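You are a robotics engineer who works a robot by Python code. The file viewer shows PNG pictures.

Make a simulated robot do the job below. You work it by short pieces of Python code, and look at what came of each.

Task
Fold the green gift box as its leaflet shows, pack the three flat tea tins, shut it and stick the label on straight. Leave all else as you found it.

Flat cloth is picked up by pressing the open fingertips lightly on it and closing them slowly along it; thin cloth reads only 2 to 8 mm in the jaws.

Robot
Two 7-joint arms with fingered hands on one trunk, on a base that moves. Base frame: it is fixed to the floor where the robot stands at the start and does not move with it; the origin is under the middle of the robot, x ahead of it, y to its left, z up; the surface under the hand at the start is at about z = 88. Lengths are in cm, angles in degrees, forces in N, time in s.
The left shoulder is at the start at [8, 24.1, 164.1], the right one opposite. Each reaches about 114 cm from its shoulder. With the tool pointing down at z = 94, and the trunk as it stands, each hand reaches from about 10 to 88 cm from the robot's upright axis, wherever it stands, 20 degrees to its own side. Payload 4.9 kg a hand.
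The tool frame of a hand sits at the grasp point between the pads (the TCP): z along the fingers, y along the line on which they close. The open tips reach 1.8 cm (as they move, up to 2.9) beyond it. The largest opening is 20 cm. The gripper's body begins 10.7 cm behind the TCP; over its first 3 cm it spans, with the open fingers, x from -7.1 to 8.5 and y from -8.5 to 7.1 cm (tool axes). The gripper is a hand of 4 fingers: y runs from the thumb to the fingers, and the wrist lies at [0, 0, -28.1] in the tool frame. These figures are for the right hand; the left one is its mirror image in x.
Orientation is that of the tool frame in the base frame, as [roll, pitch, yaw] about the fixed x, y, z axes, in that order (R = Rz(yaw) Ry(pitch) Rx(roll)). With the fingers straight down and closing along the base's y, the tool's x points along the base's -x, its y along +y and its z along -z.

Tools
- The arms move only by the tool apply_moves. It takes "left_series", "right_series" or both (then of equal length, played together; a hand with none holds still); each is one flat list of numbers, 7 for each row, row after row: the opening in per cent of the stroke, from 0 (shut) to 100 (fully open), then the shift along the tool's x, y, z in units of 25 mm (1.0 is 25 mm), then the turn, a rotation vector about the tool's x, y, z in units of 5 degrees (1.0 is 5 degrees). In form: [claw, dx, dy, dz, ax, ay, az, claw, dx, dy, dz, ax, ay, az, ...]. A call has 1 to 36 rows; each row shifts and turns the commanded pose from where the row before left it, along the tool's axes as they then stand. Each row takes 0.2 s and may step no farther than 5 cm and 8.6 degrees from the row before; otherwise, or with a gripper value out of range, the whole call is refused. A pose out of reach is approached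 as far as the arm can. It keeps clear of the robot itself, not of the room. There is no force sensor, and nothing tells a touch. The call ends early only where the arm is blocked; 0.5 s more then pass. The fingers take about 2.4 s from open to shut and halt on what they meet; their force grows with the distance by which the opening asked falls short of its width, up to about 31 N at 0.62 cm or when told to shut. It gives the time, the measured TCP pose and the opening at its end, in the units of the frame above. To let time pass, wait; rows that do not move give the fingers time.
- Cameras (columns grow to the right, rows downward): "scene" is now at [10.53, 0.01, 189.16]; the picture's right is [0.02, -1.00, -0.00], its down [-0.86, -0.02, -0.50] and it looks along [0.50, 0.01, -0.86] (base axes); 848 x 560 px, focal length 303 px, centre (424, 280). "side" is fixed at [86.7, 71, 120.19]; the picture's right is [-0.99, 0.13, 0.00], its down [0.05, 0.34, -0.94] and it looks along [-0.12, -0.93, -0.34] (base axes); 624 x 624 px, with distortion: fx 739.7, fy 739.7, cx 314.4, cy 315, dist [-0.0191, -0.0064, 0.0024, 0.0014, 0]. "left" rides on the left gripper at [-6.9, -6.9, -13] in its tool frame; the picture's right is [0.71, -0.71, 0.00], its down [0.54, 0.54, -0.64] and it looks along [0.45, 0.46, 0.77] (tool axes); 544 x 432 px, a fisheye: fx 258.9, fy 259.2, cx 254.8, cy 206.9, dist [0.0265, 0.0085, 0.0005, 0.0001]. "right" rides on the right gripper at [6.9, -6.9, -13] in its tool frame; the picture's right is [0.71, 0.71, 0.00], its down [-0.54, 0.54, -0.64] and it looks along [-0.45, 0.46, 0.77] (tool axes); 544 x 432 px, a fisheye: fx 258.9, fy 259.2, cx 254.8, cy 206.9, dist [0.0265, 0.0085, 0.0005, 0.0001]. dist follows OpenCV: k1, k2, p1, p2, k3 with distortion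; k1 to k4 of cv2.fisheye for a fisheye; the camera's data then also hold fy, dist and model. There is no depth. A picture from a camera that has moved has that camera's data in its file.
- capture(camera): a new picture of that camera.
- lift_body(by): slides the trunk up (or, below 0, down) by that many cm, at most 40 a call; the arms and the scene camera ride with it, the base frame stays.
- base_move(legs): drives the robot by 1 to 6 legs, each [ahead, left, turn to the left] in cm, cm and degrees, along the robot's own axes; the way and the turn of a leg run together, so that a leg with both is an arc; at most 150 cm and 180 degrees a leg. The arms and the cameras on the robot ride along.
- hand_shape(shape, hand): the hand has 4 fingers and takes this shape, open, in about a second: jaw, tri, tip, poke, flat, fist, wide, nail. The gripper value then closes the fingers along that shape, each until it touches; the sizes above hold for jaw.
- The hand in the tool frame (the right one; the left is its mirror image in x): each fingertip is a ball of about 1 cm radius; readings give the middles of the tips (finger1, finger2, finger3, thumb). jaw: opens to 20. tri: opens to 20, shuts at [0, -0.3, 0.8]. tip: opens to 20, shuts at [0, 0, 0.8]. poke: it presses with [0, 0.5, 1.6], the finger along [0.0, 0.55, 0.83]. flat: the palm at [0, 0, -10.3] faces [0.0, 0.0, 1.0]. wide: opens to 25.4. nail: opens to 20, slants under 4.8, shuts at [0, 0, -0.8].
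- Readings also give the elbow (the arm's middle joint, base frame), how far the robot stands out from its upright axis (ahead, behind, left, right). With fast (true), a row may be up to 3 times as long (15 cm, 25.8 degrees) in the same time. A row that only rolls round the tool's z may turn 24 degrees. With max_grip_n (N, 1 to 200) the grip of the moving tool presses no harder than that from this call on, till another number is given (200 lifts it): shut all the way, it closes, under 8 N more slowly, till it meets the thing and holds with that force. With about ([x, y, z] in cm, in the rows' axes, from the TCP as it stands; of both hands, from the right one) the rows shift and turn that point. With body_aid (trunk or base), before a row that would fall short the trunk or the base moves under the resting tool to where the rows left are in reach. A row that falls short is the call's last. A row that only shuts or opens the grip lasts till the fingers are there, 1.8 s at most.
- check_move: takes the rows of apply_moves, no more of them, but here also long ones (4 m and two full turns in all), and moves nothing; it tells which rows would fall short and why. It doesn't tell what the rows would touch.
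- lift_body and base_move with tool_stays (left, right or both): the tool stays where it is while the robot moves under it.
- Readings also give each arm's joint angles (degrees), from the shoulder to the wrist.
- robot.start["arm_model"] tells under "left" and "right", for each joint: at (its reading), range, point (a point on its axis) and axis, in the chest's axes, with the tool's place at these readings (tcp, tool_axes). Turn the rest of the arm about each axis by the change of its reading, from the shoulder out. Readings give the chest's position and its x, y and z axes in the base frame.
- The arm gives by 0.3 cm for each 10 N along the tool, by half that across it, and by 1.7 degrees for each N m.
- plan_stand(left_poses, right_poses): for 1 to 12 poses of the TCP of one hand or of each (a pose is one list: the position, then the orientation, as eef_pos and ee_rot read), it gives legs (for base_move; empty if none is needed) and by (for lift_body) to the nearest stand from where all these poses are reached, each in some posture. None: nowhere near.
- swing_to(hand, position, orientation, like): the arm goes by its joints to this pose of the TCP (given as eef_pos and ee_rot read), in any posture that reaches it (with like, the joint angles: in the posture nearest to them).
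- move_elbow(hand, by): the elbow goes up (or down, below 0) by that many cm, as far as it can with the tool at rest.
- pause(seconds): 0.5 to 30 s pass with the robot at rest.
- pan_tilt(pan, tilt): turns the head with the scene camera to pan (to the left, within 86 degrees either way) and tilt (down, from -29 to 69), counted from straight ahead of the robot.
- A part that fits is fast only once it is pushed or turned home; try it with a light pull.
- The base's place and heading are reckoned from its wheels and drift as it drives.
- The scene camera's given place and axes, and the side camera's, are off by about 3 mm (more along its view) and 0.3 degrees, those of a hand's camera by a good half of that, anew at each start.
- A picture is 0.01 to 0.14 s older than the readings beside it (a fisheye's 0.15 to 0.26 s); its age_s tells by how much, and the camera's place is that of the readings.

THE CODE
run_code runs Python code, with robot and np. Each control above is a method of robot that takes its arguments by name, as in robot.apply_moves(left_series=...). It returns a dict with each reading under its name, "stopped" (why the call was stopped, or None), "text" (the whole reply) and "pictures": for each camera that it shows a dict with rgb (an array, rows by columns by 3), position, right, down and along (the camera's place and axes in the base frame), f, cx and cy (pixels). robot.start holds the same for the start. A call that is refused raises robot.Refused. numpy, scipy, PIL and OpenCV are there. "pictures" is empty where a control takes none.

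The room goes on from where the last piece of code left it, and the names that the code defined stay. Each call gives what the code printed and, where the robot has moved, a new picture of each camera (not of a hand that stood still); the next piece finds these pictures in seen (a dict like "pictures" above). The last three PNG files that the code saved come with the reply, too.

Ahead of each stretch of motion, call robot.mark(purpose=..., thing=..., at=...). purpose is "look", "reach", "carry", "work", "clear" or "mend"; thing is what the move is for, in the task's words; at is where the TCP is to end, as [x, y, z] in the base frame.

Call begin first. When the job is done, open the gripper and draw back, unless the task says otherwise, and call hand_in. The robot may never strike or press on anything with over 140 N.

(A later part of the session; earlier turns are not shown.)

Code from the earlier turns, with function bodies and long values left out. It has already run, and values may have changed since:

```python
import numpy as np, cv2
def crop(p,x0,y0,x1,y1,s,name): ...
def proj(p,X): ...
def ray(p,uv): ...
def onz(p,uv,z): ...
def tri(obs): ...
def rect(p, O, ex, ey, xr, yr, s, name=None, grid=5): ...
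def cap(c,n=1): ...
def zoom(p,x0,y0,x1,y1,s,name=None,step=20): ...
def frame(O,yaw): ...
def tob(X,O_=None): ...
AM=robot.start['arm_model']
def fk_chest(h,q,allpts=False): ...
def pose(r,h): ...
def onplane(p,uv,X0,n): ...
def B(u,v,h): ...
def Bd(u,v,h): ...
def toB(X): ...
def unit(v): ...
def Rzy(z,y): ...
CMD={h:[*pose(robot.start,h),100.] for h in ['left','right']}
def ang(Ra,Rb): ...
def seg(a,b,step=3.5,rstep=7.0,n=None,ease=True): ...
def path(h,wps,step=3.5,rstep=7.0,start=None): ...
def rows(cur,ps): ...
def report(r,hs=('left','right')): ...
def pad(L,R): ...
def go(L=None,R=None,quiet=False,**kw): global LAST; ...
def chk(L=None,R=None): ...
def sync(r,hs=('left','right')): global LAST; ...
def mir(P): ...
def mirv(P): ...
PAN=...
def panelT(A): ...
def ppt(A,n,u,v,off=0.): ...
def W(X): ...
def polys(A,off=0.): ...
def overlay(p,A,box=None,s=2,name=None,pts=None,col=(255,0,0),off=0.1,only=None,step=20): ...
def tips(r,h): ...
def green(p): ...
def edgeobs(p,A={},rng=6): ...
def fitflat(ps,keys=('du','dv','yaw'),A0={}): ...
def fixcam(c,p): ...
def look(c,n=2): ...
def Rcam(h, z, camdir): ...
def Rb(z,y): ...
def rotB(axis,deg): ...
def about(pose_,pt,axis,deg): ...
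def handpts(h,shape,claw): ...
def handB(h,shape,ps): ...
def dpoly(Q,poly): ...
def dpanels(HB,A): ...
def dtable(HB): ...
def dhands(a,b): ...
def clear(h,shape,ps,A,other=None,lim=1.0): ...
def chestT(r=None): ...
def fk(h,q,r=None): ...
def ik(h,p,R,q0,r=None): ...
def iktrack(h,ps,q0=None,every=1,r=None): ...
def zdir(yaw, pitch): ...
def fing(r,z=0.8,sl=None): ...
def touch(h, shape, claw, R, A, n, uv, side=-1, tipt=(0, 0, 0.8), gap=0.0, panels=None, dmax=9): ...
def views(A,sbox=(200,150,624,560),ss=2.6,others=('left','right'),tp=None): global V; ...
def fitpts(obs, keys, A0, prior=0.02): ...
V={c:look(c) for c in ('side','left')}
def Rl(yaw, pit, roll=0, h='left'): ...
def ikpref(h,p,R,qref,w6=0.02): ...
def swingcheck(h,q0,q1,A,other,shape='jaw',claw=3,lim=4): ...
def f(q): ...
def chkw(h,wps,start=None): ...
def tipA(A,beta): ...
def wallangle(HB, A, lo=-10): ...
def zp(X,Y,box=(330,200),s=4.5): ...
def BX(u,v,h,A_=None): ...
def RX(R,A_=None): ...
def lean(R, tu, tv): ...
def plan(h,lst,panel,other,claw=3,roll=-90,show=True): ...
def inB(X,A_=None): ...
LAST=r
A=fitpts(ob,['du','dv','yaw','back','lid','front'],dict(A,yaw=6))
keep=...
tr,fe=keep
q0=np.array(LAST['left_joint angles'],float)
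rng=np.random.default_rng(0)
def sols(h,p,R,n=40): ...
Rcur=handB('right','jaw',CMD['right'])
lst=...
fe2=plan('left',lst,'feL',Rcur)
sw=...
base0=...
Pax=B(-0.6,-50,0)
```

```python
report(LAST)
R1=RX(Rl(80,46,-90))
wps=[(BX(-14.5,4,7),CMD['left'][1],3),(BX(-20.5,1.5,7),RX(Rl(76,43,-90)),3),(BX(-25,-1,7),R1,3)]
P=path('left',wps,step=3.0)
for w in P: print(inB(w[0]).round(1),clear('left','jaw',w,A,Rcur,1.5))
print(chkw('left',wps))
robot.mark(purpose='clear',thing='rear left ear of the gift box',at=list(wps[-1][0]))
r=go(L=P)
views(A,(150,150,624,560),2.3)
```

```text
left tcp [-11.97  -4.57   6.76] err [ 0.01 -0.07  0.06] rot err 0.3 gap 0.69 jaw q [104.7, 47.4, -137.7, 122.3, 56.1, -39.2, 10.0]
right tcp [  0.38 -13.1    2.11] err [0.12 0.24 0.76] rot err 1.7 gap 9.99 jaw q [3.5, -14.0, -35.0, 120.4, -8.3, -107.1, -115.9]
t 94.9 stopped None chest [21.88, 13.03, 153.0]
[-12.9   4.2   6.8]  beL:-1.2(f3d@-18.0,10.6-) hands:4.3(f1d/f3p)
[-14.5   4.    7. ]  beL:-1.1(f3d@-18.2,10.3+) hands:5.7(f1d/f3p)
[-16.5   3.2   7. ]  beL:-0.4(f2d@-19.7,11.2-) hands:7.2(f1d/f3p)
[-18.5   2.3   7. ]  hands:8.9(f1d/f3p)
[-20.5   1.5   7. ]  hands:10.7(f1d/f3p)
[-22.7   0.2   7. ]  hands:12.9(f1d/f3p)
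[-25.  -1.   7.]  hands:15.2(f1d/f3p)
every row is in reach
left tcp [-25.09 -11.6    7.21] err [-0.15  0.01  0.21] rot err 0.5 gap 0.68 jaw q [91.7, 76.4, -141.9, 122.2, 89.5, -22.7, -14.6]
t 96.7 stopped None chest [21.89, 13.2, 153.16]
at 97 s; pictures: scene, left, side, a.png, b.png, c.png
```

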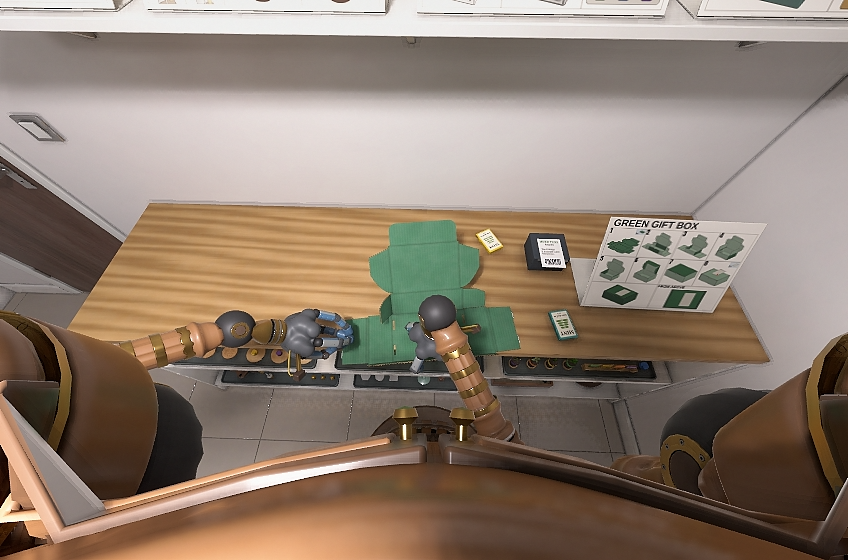

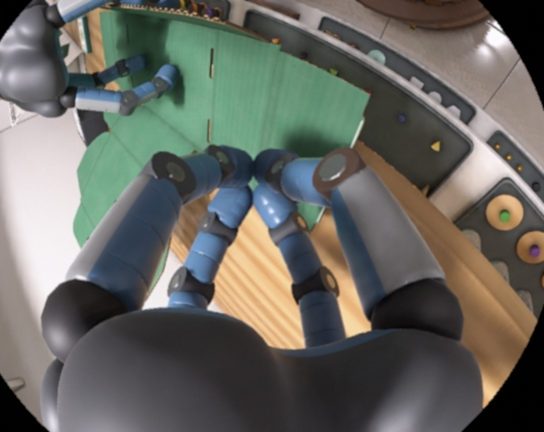

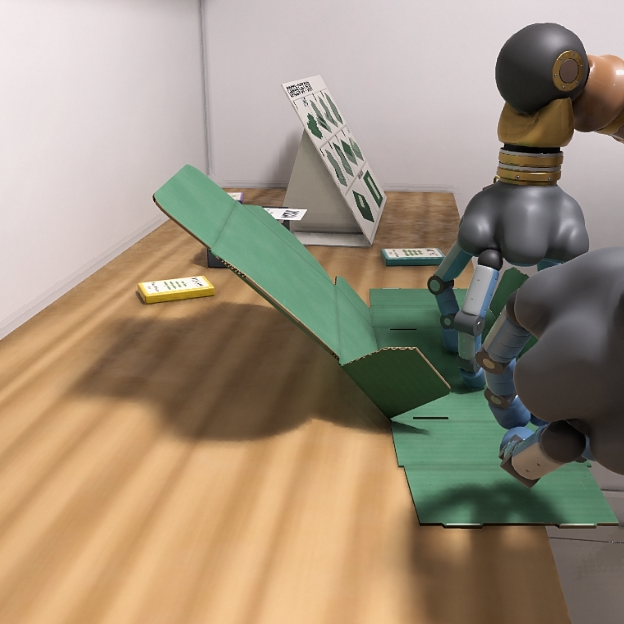

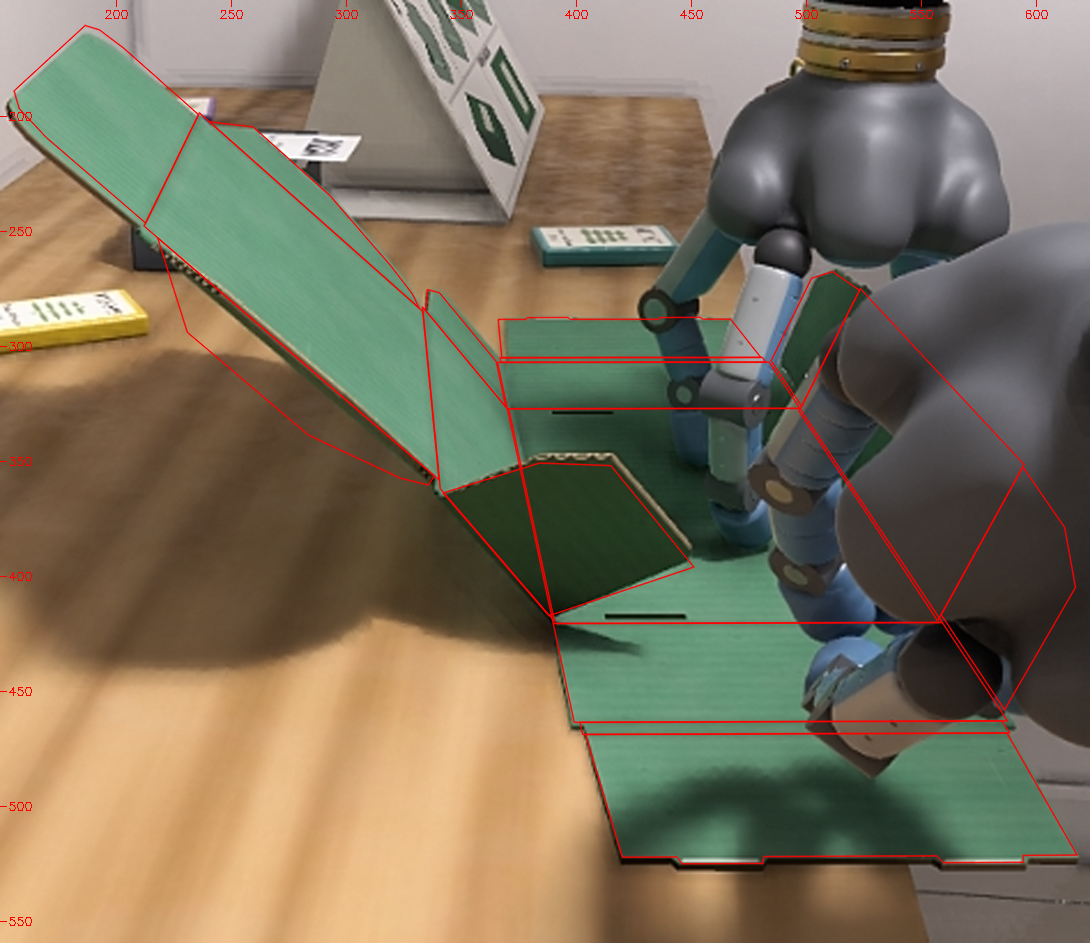

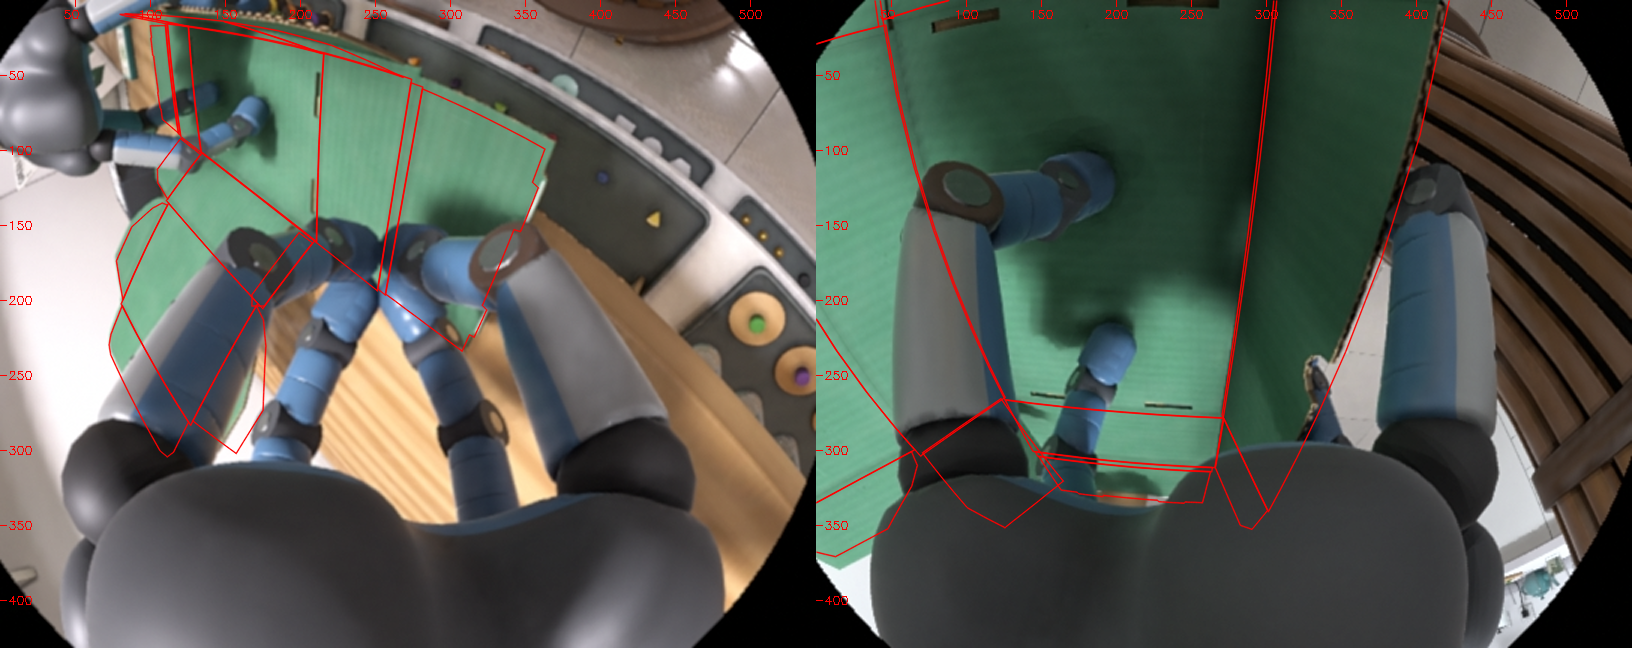

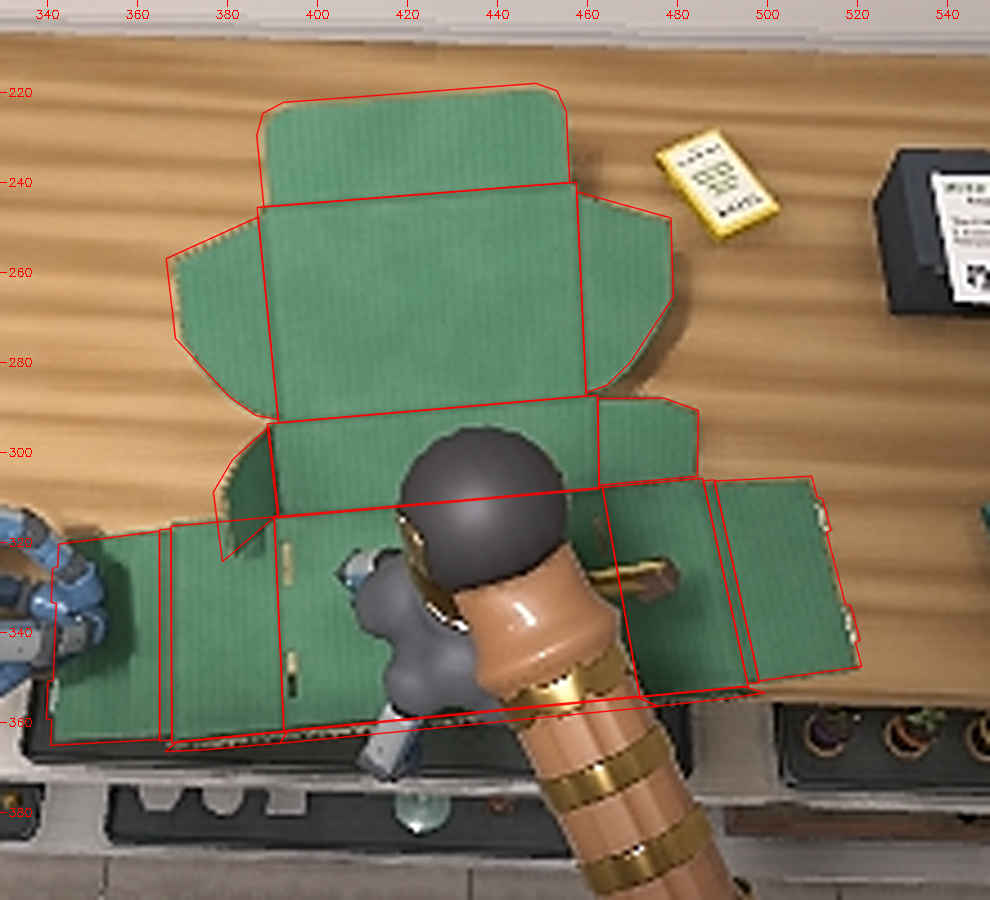

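```python
A['beL']=65
cR=[x.copy() if hasattr(x,'copy') else x for x in CMD['right']]
print(toB(pose(LAST,'right')[0]))
robot.mark(purpose='reach',thing='front left ear of the gift box',at=list(CMD['left'][0]+Bd(0,-12,0)))
r=robot.base_move(legs=[[-12,0,0]],tool_stays='right')
print(r['text'])
LAST=r
for h in ('left','right'):
    p,R=pose(r,h); print(h,toB(p).round(2),inB(p).round(2),ang(R,CMD[h][1]))
views(A,(150,150,624,560),2.3)
```

```text
[  0.40938458 -13.08728483   2.14      ]
time_s: 99.7
left_eef_pos: [53.23, 29.98, 95.11]
left_ee_rot: [145.3, 29.6, 38.3]
left_finger_gap: 0.68
left_shape: jaw
left_fingertips: [[-1.28, -0.04, 0.87], [-0.03, 1.21, 0.8], [1.27, -0.01, 0.79], [0.01, -1.29, 0.81]]
left_joint angles: [91.7, 76.4, -141.8, 122.2, 89.5, -22.8, -14.6]
left_elbow: [34.61, 78.19, 139.58]
right_eef_pos: [57.13, 2.89, 90.16]
right_ee_rot: [-179.2, 1.4, -139.5]
right_finger_gap: 9.99
right_shape: jaw
right_fingertips: [[5.97, 0.02, 0.81], [-0.03, 5.88, 0.82], [-5.96, -0.01, 0.75], [-0.09, -6.01, 0.82]]
right_joint angles: [4.8, 2.1, -34.7, 107.6, 1.2, -107.7, -113.7]
right_elbow: [17.57, -8.99, 108.76]
trunk travel left (down, up): [-54.8, 29.2]
robot x, y, heading: [10.13, 15.63, -13.5]
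stands out: [57.8, 30.0, 75.7, 32.2]
chest position: [10.24, 15.87, 153.0]
chest axes: [[0.9721, -0.2344, -0.0011], [0.2344, 0.9721, -0.002], [0.0015, 0.0017, 1.0]]
head pan, tilt: [1.3, 59.6]
left [-24.77 -23.75   7.11] [-26.38 -13.06   7.11] 0.3715156056389129
right [  0.46 -13.14   2.16] [ 0.   -5.77  2.16] 1.643813127349793
at 100 s; pictures: scene, left, side, a.png, b.png, c.png
```

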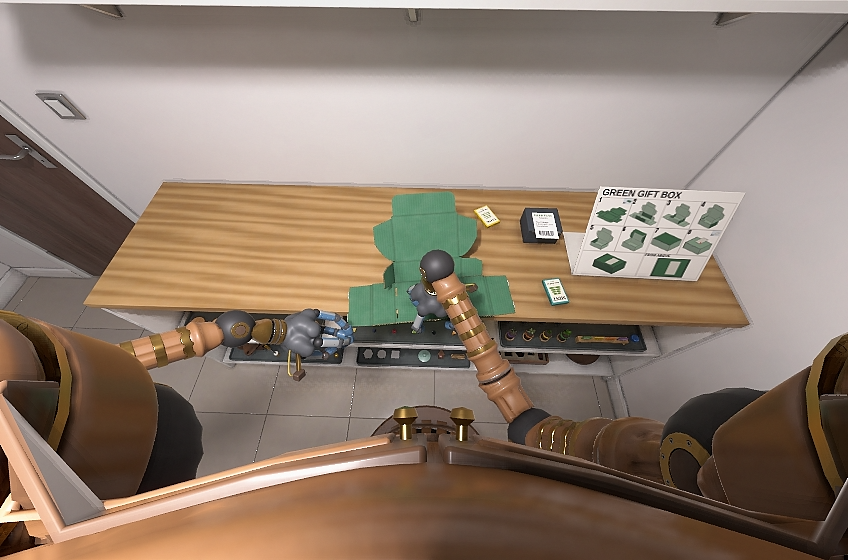

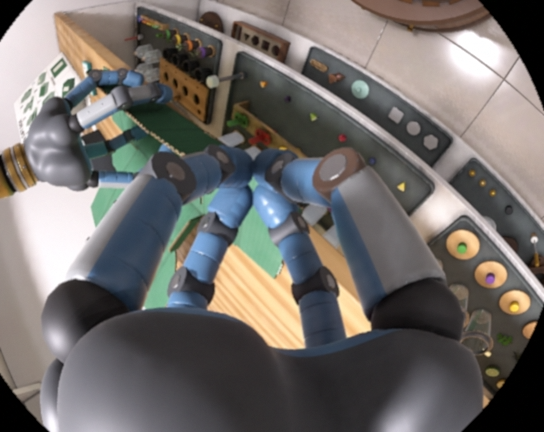

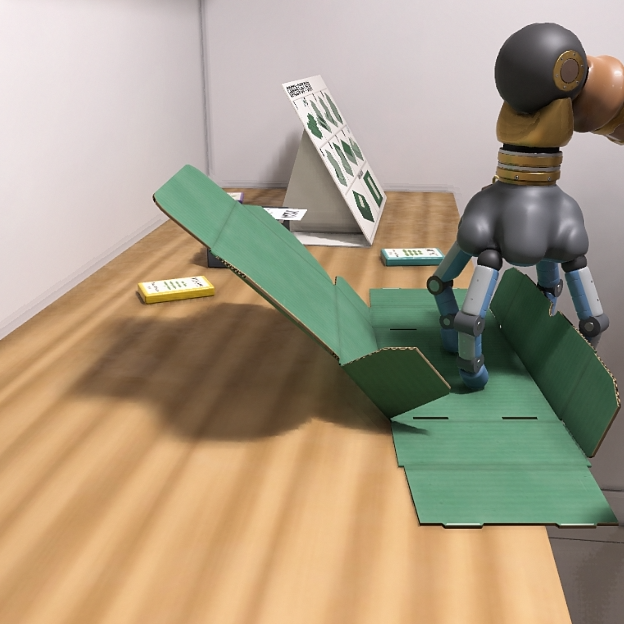

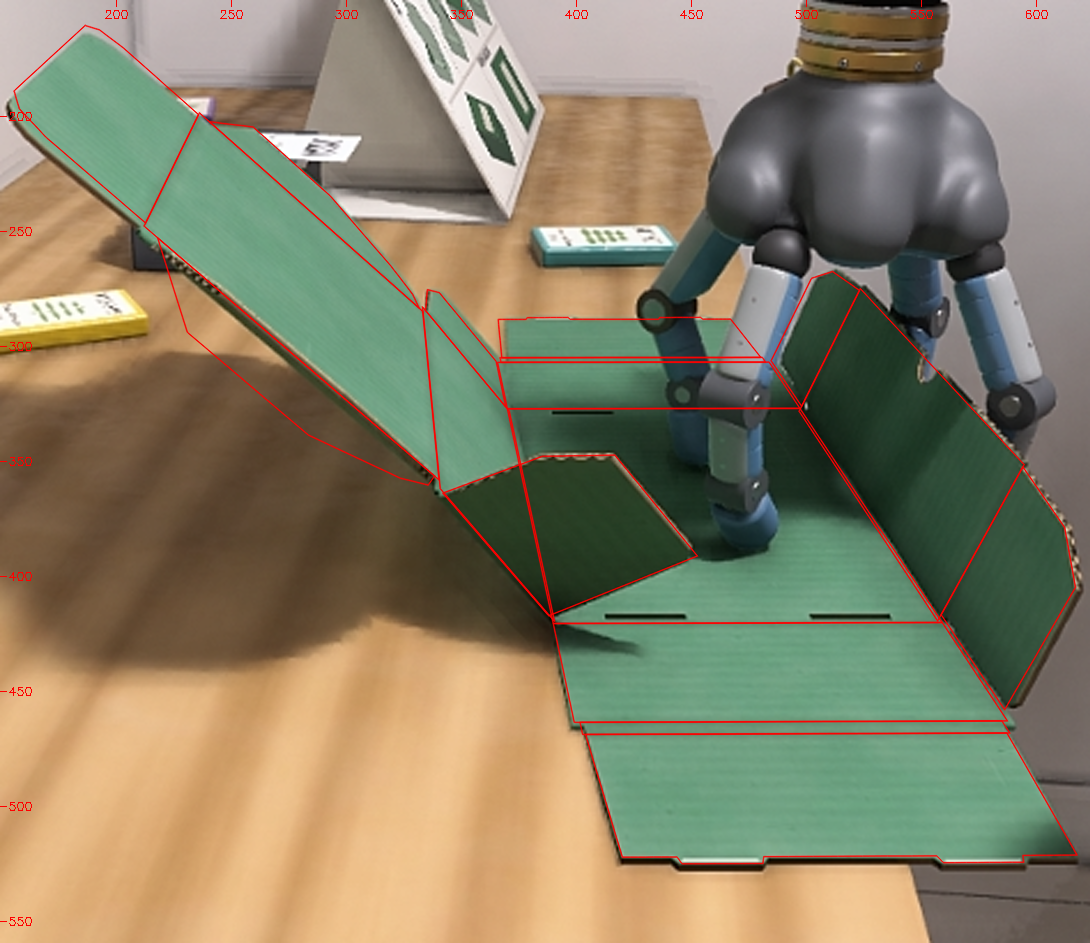

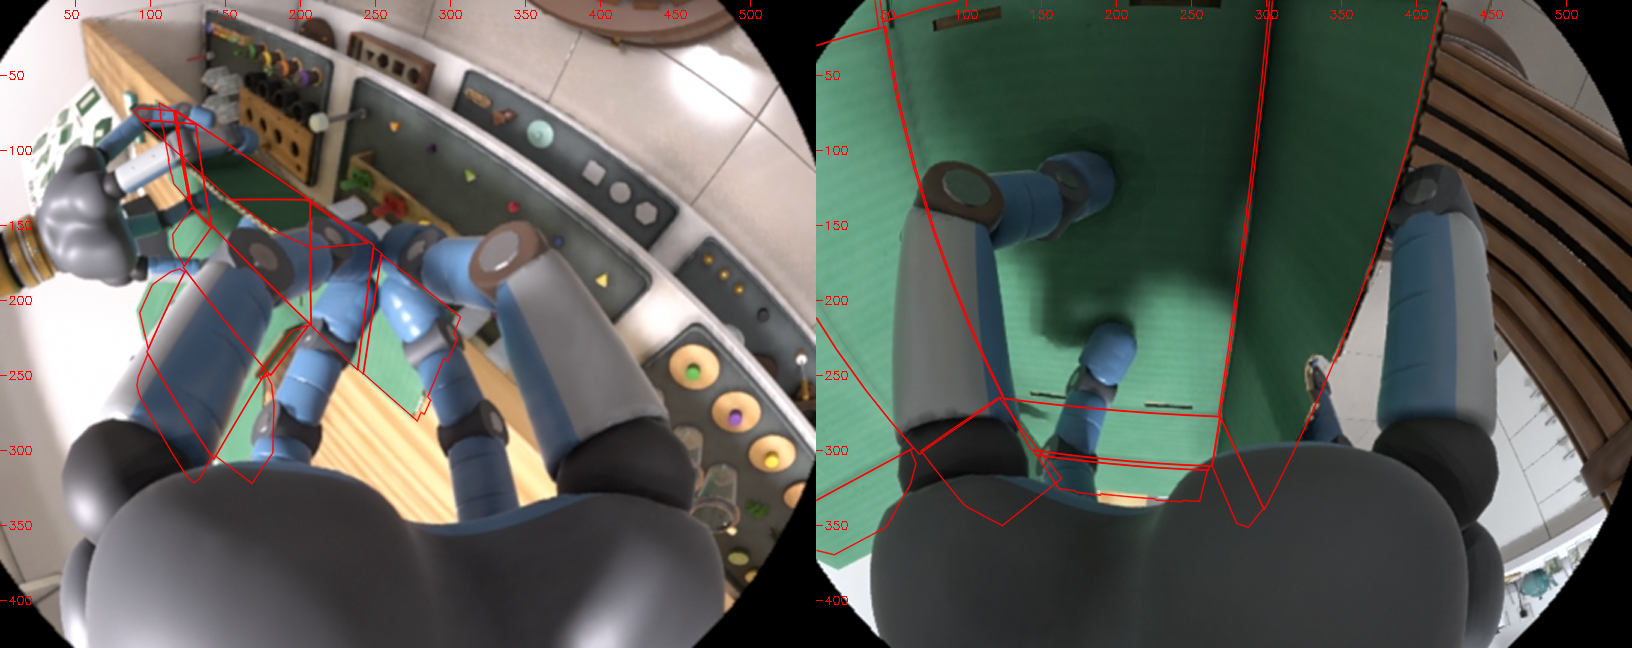

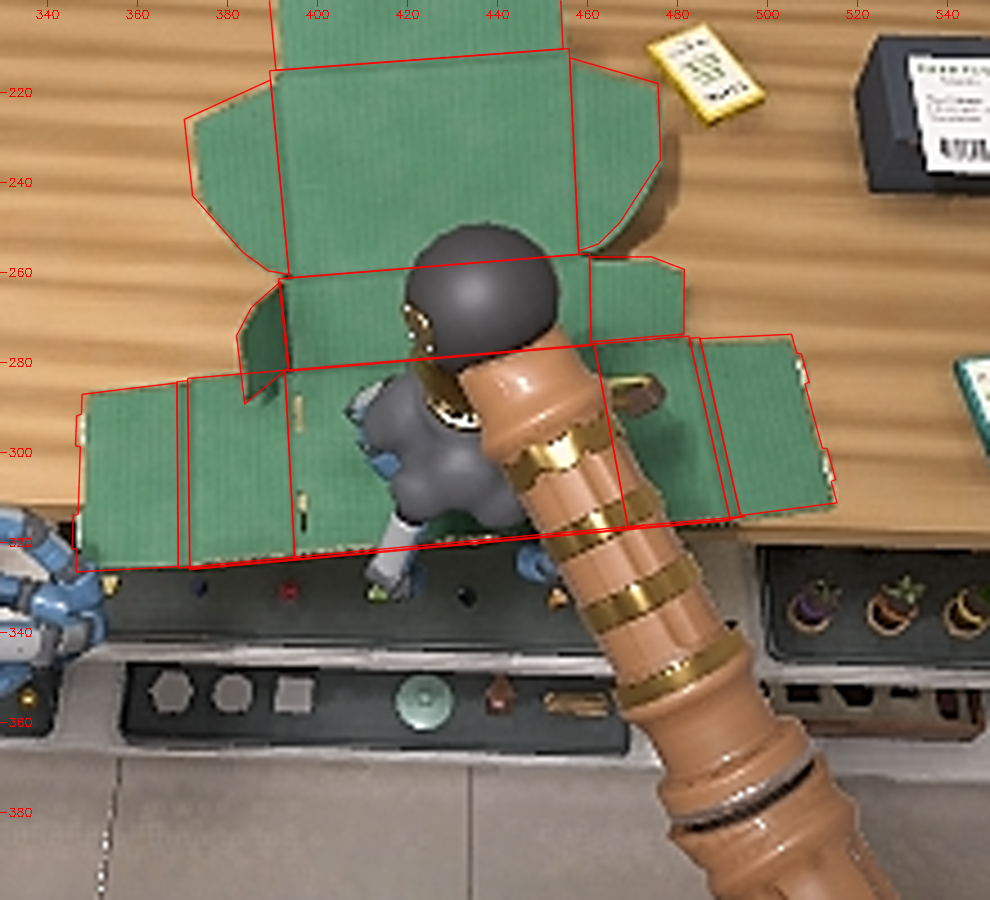

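```python
CMD['left'][0]=CMD['left'][0]+np.array([10.13-21.73,15.63-12.77,0])
print(toB(CMD['left'][0]).round(2))
wps=[(BX(-21.5,-15.5,4),RX(Rl(83,50,-90)),3),(fe2[0][0]+Bd(0,-0.6,0),fe2[0][1],3)]+[(w[0],w[1],3,dict(step=2.0)) for w in fe2[1:4]]
P=path('left',wps,step=3.0)
for w in P[:5]: print(inB(w[0]).round(1),clear('left','jaw',w,A,Rcur,1.5))
print(chkw('left',wps+[(w[0],w[1],3) for w in fe2[4:]]))
robot.mark(purpose='work',thing='front left ear of the gift box',at=list(fe2[-1][0]))
r=go(L=P)
views(dict(A,front=78,feL=70),(150,150,624,560),2.3)
```

```text
[-24.78 -23.55   7.  ]
[-24.7 -13.7   6. ]  hands:15.7(f1d/f2p)
[-23.1 -14.6   5. ]  hands:14.3(f2d/f2p)
[-21.5 -15.5   4. ]  hands:12.9(f2d/f2p)
[-19.1 -15.1   3.1]  hands:10.6(f2d/f2p)
[-16.8 -14.8   2.3]  feL:0.5(f2m@-16.9,-15.7-) hands:8.4(f2d/f2p)
every row is in reach
left tcp [-15.55 -14.65   5.23] err [ 0.03 -0.31  0.17] rot err 0.5 gap 0.68 jaw q [72.8, 66.9, -129.3, 109.2, 96.6, -35.5, -21.7]
t 102.9 stopped None chest [10.43, 15.77, 153.03]
at 103 s; pictures: scene, left, side, a.png, b.png, c.png
```

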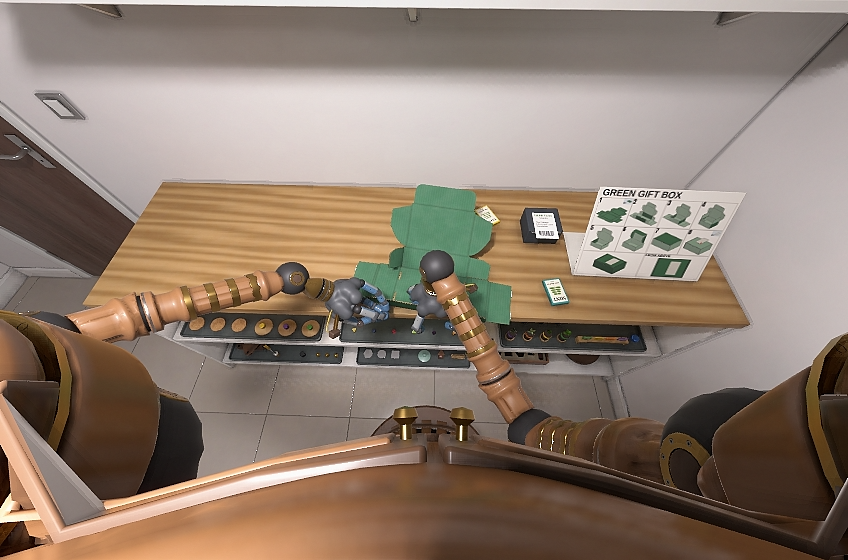

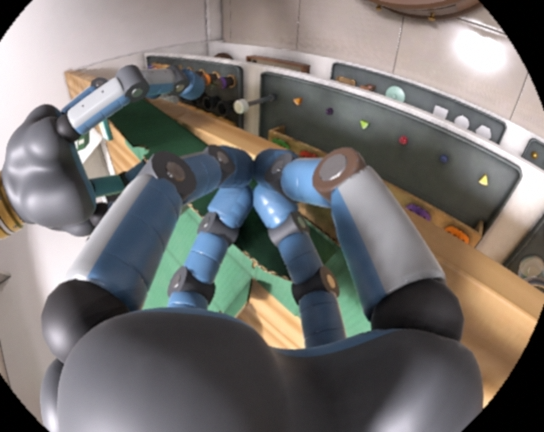

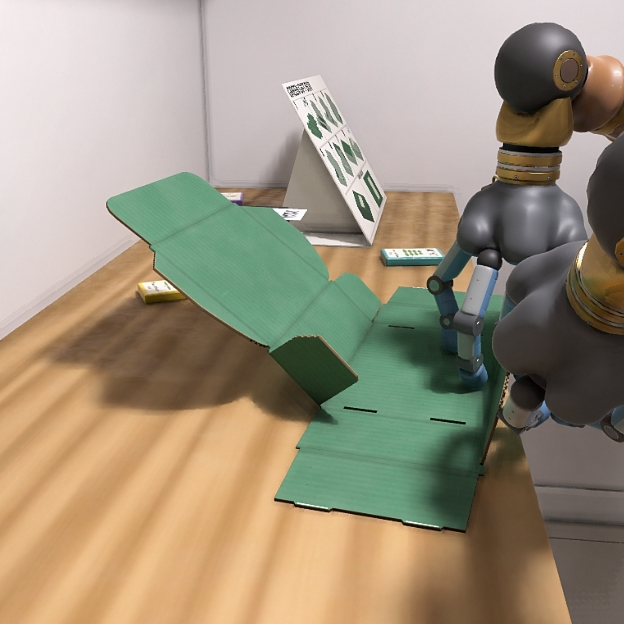

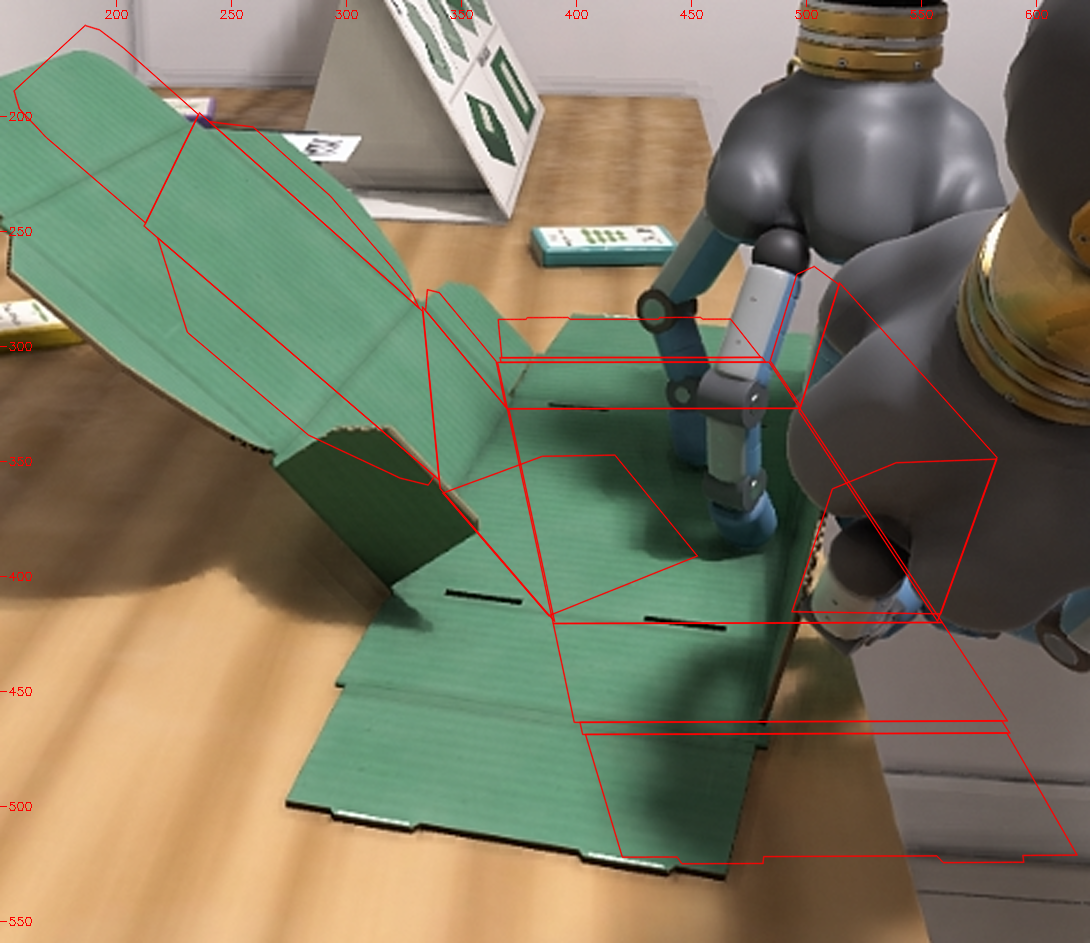

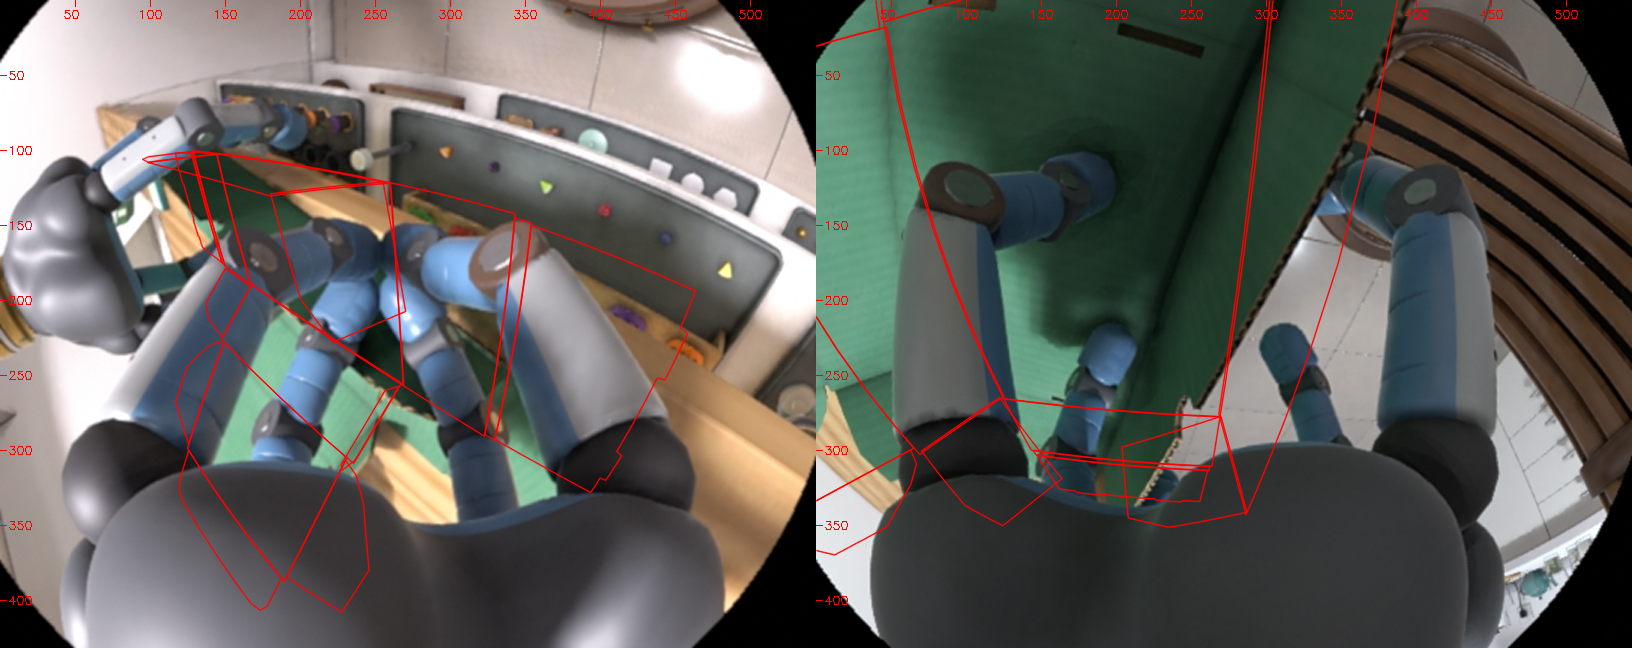

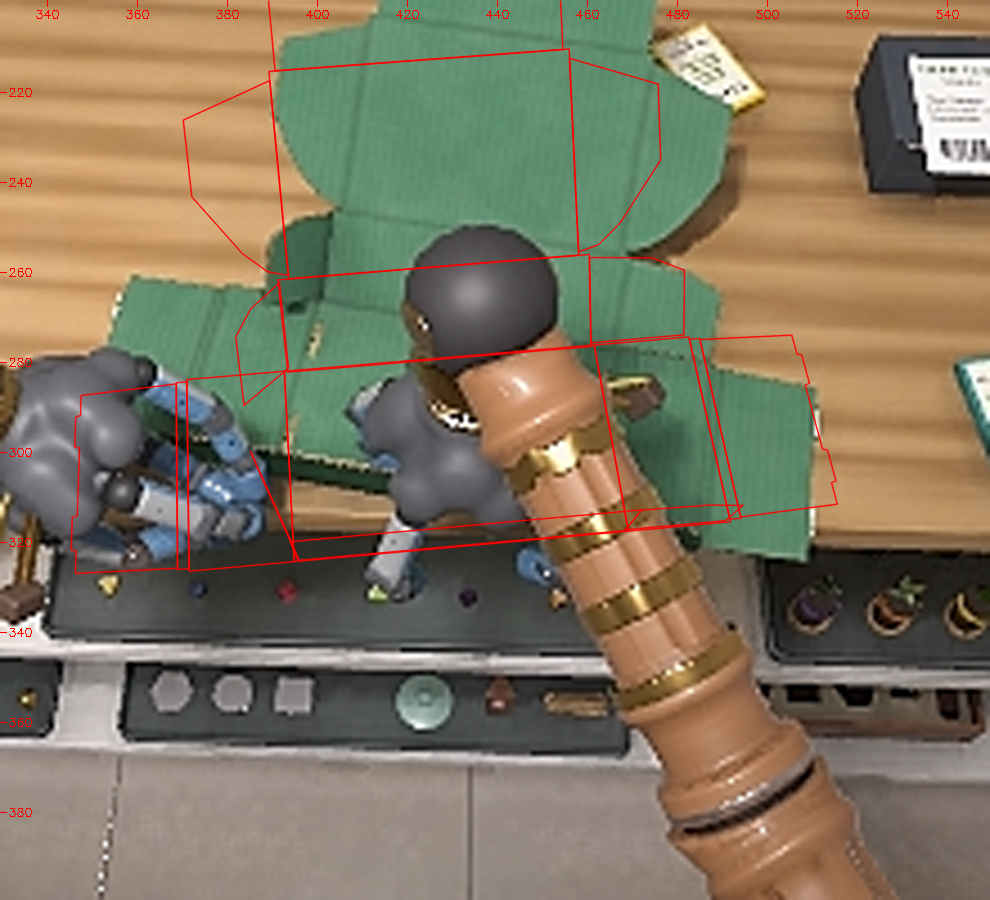

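```python
sb=((150,150),2.3)
obs=[(V['side'],'iL',(-27.1,7.1),zp(288,803,*sb)),(V['side'],'iL',(-27.1,-7.1),zp(726,876,*sb)),(V['side'],'base',(-11.25,4.05),zp(484,597,*sb)),(V['side'],'base',(-11.25,-4.05),zp(685,623,*sb)),(V['side'],'base',(11.25,4.05),zp(578,407,*sb)),
(V['scene'],'iL',(-27.1,7.1),zp(133,275)),(V['scene'],'iR',(27.1,-7.1),zp(808,559)),(V['scene'],'iR',(27.1,7.1),zp(817,385)),
(V['side'],'back',(-11.6,15.05),zp(273,461,*sb)),(V['side'],'beL',(-18.8,8),zp(478,530,*sb)),(V['side'],'beL',(-18.8,13.2),zp(388,428,*sb)),(V['side'],'lid',(10.8,30.05),zp(200,118,*sb)),(V['side'],'feL',(-18.8,-8),zp(764,722,*sb))]
A=fitpts(obs,['du','dv','yaw','back','lid','beL','feL'],dict(A,yaw=-12,dv=-5,front=88,feL=5))
print(A)
print('R tips',toB(tips(LAST,'right')).round(2)); print(inB(tips(LAST,'right')).round(2))
Lh=handB('left','jaw',[*pose(LAST,'left'),3])
for fr in (75,80,85,90,95): print(fr,clear('left','jaw',[*pose(LAST,'left'),3],dict(A,front=fr)),'|',clear('right','jaw',[*pose(LAST,'right'),50],dict(A,front=fr)))
views(A,(150,150,624,560),2.3)
```

```text
resid [ 0.1 -1.4  0.2 -1.4  0.1  0.2 -0.3  0.2 -0.2  0.4 -1.4  0.1  0.6  0.5
  0.6  0.4 -0.2  0.   1.4 -0.2 -0.6  0.9 -0.5 -0.4 -0.5  2.5]
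{'du': -0.49, 'dv': -4.2, 'yaw': -8.88, 'front': 88, 'back': 44.37, 'lid': -6.01, 'beL': 62.45, 'feL': 0.87}
R tips [[  5.36 -16.53   1.23]
 [ -2.92 -17.91   1.28]
 [ -4.44  -9.7    1.5 ]
 [  3.84  -8.12   1.45]]
[[  7.68 -11.28   1.23]
 [ -0.28 -13.92   1.28]
 [ -3.06  -6.04   1.5 ]
 [  4.88  -3.21   1.45]]
75  front:0.4(f2d@-12.7,-14.9-) feL:-0.0(f2m@-12.9,-15.5-) |  base:0.1(thd@5.0,-3.3+) front:0.8(f3d@-3.1,-8.6+) table:0.4(thd)
80  front:0.9(f2m@-12.9,-15.4-) feL:0.5(f2m@-12.9,-15.4-) |  base:0.1(thd@5.0,-3.3+) front:0.7(f3d@-3.1,-8.8+) table:0.4(thd)
85  |  base:0.1(thd@5.0,-3.3+) front:0.6(f3d@-3.1,-8.9+) table:0.4(thd)
90  |  base:0.1(thd@5.0,-3.3+) front:0.5(f3d@-3.1,-9.1+) table:0.4(thd)
95  |  base:0.1(thd@5.0,-3.3+) front:0.3(f3d@-3.1,-9.2+) table:0.4(thd)
at 103 s; pictures: a.png, b.png, c.png
```

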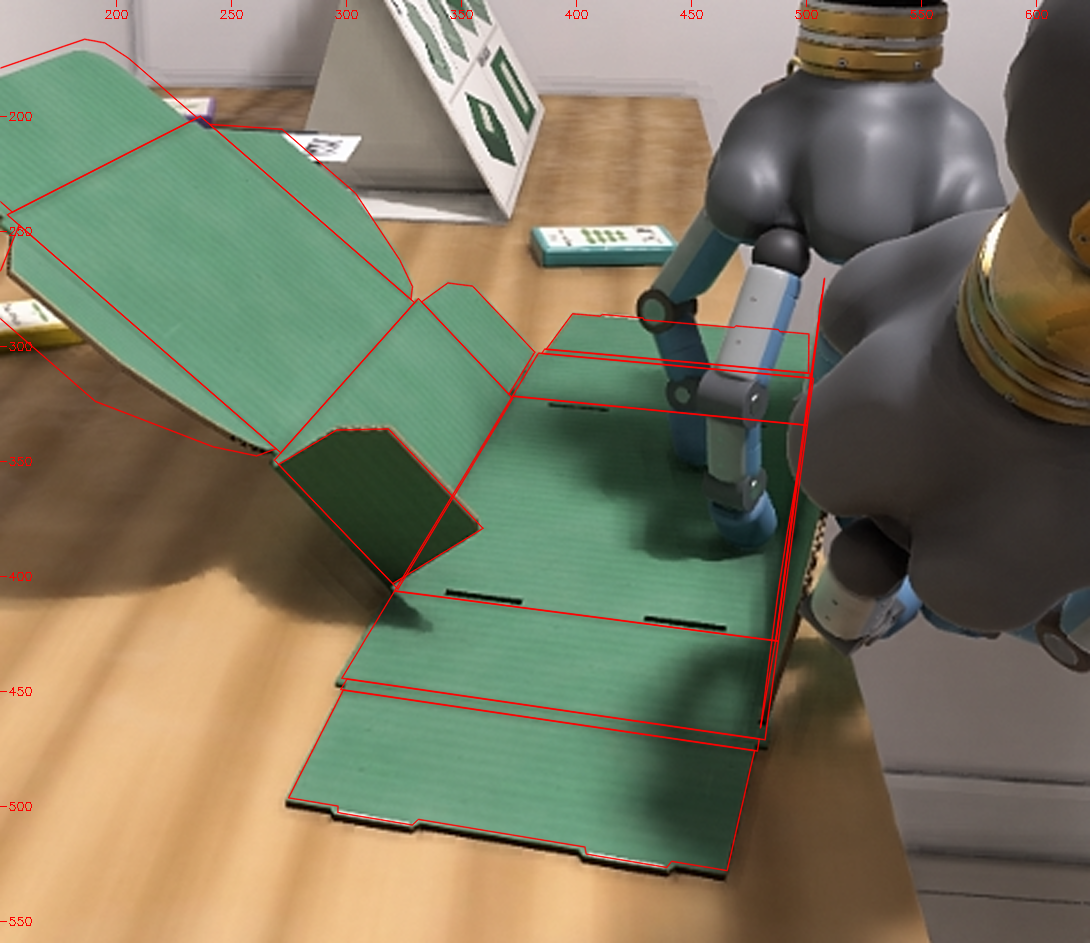

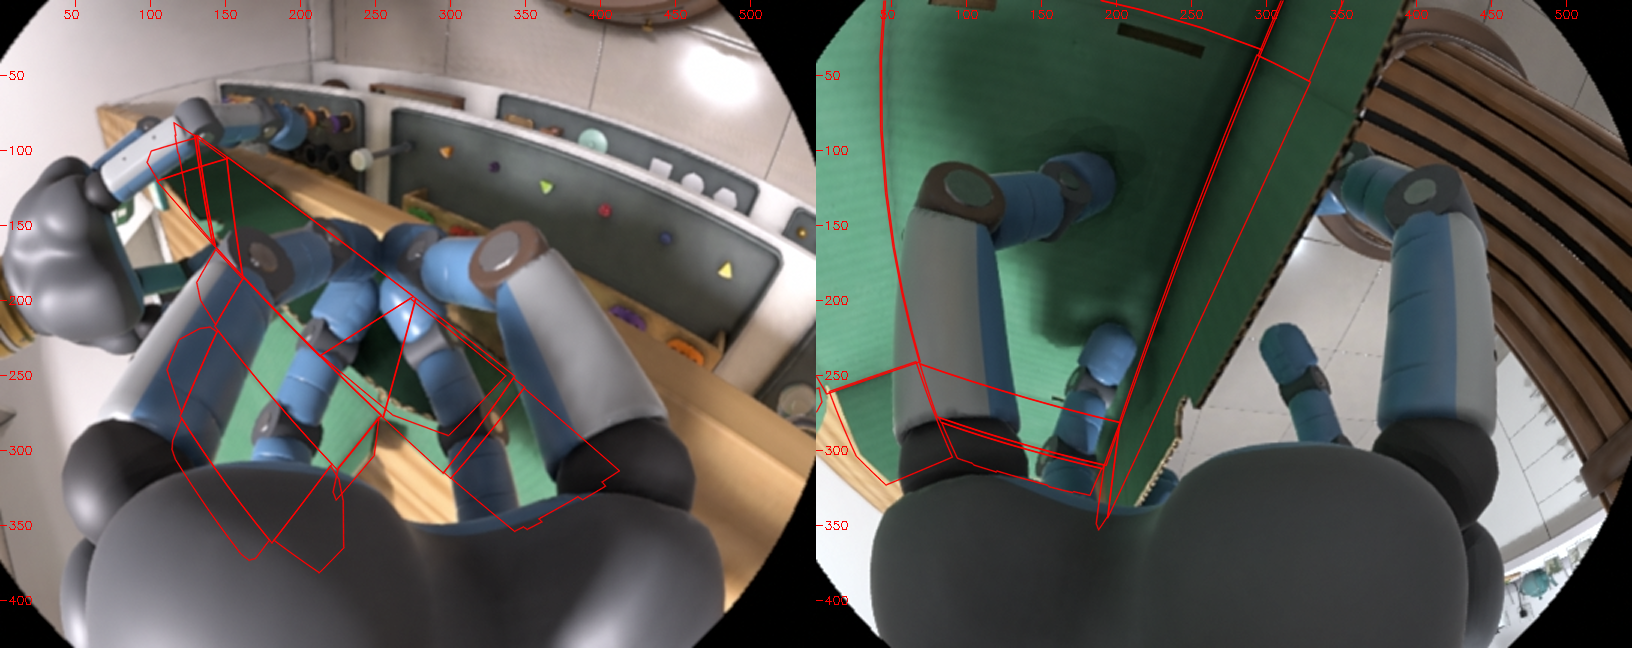

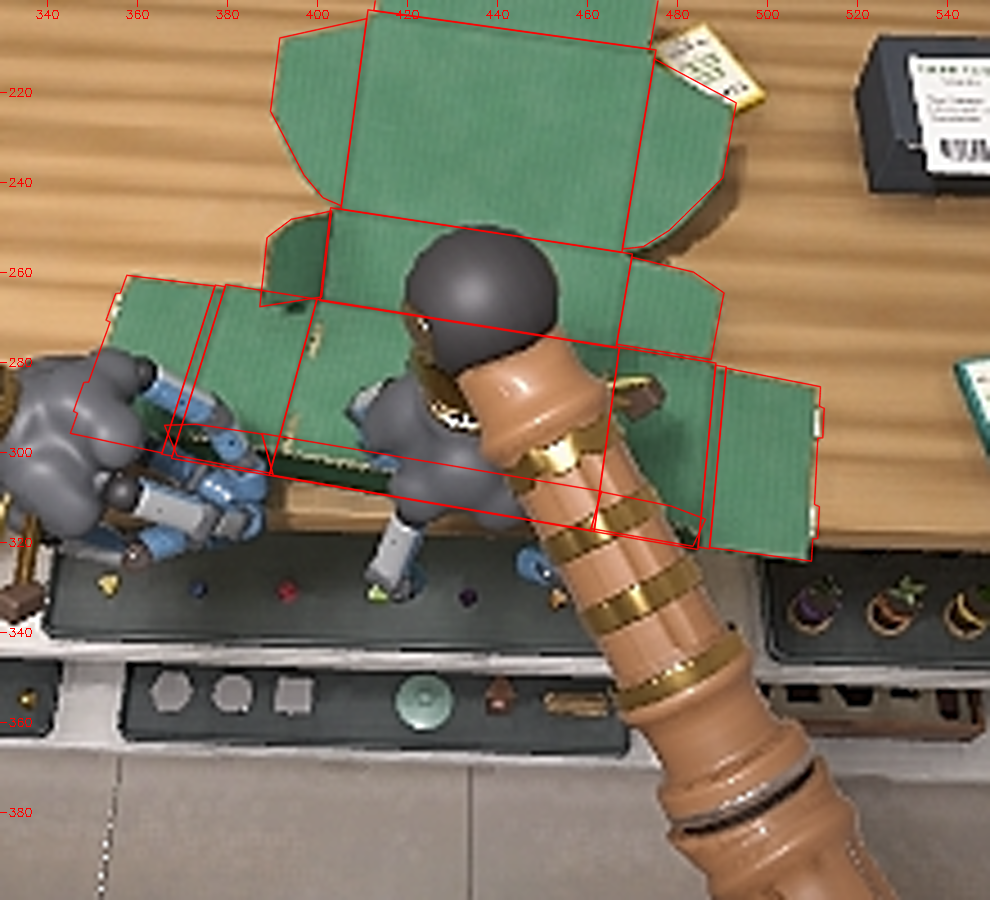

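```python
A['front']=77; A['feL']=0
def placeA(A,ptbox,ptB,yaw,**kw):
    y=np.radians(yaw); u,v=ptbox
    return dict(A,du=ptB[0]-(u*np.cos(y)-v*np.sin(y)),dv=ptB[1]-(u*np.sin(y)+v*np.cos(y)),yaw=yaw,**kw)
A2=placeA(A,(2.3,-7.7),(0.4,-13.3),12,front=90); print(A2)
for d in (30,32,34,36,38):
    Rn=rotB((0,0,1),d)@CMD['right'][1]; ps=[B(0.4,-13.3,2.2),Rn,50]
    HB=handB('right','jaw',ps); Rp,tp=panelT(A2)['front']; Q=(HB[0]-tp)@Rp; dd=dpoly(Q,PAN['front'][3])-HB[1]-.12
    N=np.array(HB[2])
    print(d,{k:round(float(dd[N==k].min()),2) for k in ('f1d','f1m','f1p','f3d','f3m','f3p','palm') if (N==k).any()},chkw('right',[(ps[0],Rn,50)]),iktrack('right',[ps]))
Asave=A; A=A2
Rn=rotB((0,0,1),35)@CMD['right'][1]; Rcur=handB('right','jaw',[B(0.4,-13.3,2.15),Rn,50])
lst=[(dict(feL=0),(-16.8,-12),(45,38)),(dict(feL=20),(-16.8,-12),(55,38)),(dict(feL=45),(-16.8,-12),(70,39)),(dict(feL=70),(-16.8,-12),(85,40)),(dict(feL=95),(-16.8,-12),(96,40)),(dict(feL=113),(-16.8,-12),(102,40))]
fe3=plan('left',lst,'feL',Rcur)
print(toB(fe3[0][0]))
print(chkw('left',[(w[0],w[1],3) for w in fe3]))
A=Asave
```

```text
{'du': np.float64(-3.4506595009844996), 'dv': np.float64(-6.246460363230543), 'yaw': 12, 'front': 90, 'back': 44.37, 'lid': -6.01, 'beL': 62.45, 'feL': 0}
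30 {'f1d': 0.49, 'f1m': 0.95, 'f1p': 0.96, 'f3d': 0.49, 'f3m': 0.95, 'f3p': 0.96, 'palm': 4.94} every row is in reach (array([   6.,    3.,  -36.,  106.,    2., -109., -143.]), np.float64(0.0))
32 {'f1d': 0.29, 'f1m': 0.71, 'f1p': 0.69, 'f3d': 0.29, 'f3m': 0.71, 'f3p': 0.69, 'palm': 4.95} every row is in reach (array([   6.,    3.,  -36.,  106.,    2., -109., -145.]), np.float64(0.0))
34 {'f1d': 0.09, 'f1m': 0.46, 'f1p': 0.42, 'f3d': 0.09, 'f3m': 0.46, 'f3p': 0.42, 'palm': 4.93} every row is in reach (array([   6.,    3.,  -36.,  106.,    2., -109., -147.]), np.float64(0.0))
36 {'f1d': -0.12, 'f1m': 0.2, 'f1p': 0.15, 'f3d': -0.12, 'f3m': 0.2, 'f3p': 0.15, 'palm': 4.91} every row is in reach (array([   6.,    3.,  -36.,  106.,    2., -109., -149.]), np.float64(0.0))
38 {'f1d': -0.33, 'f1m': -0.07, 'f1p': -0.13, 'f3d': -0.33, 'f3m': -0.07, 'f3p': -0.13, 'palm': 4.89} every row is in reach (array([   6.,    3.,  -36.,  106.,    2., -109., -151.]), np.float64(0.0))
{'feL': 0} 2.4 [-17.2 -10.5   4.9]  feL:-0.0(f2d@-18.0,-14.1-) hands:8.9(f1d/f3p)
{'feL': 20} 2.2 [-17.8  -8.4   4.9]  feL:-0.0(f2d@-17.7,-13.4-) hands:8.8(f1d/f3p)
{'feL': 45} 2.1 [-17.3  -5.7   4.9]  feL:-0.0(f2d@-17.4,-12.7-) hands:8.2(f1d/f3p)
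{'feL': 70} 2.0 [-15.9  -3.6   4.9]  feL:-0.0(f2d@-17.5,-12.7-) hands:7.1(f1d/f3p)
{'feL': 95} 1.8 [-13.5  -2.3   4.9]  feL:-0.0(f2d@-17.7,-12.7-) hands:5.4(f1d/f3p)
{'feL': 113} 1.9 [-12.   -2.    4.9]  feL:-0.0(f1d@-16.0,-12.7-) beL:0.6(f3m@-20.2,7.1-) hands:4.1(f1d/f3p)
[-18.12697625 -20.14737268   4.91252918]
left hand would fall short: row 1, 2 (row 1: joint 1, 3 at its end (1 is at the shoulder); short by 1.7 cm and 14.0 degrees; another posture of the arm reaches the last pose; with body_aid the robot looks for a place from which the rows are in reach)
at 103 s; pictures: scene, side
```

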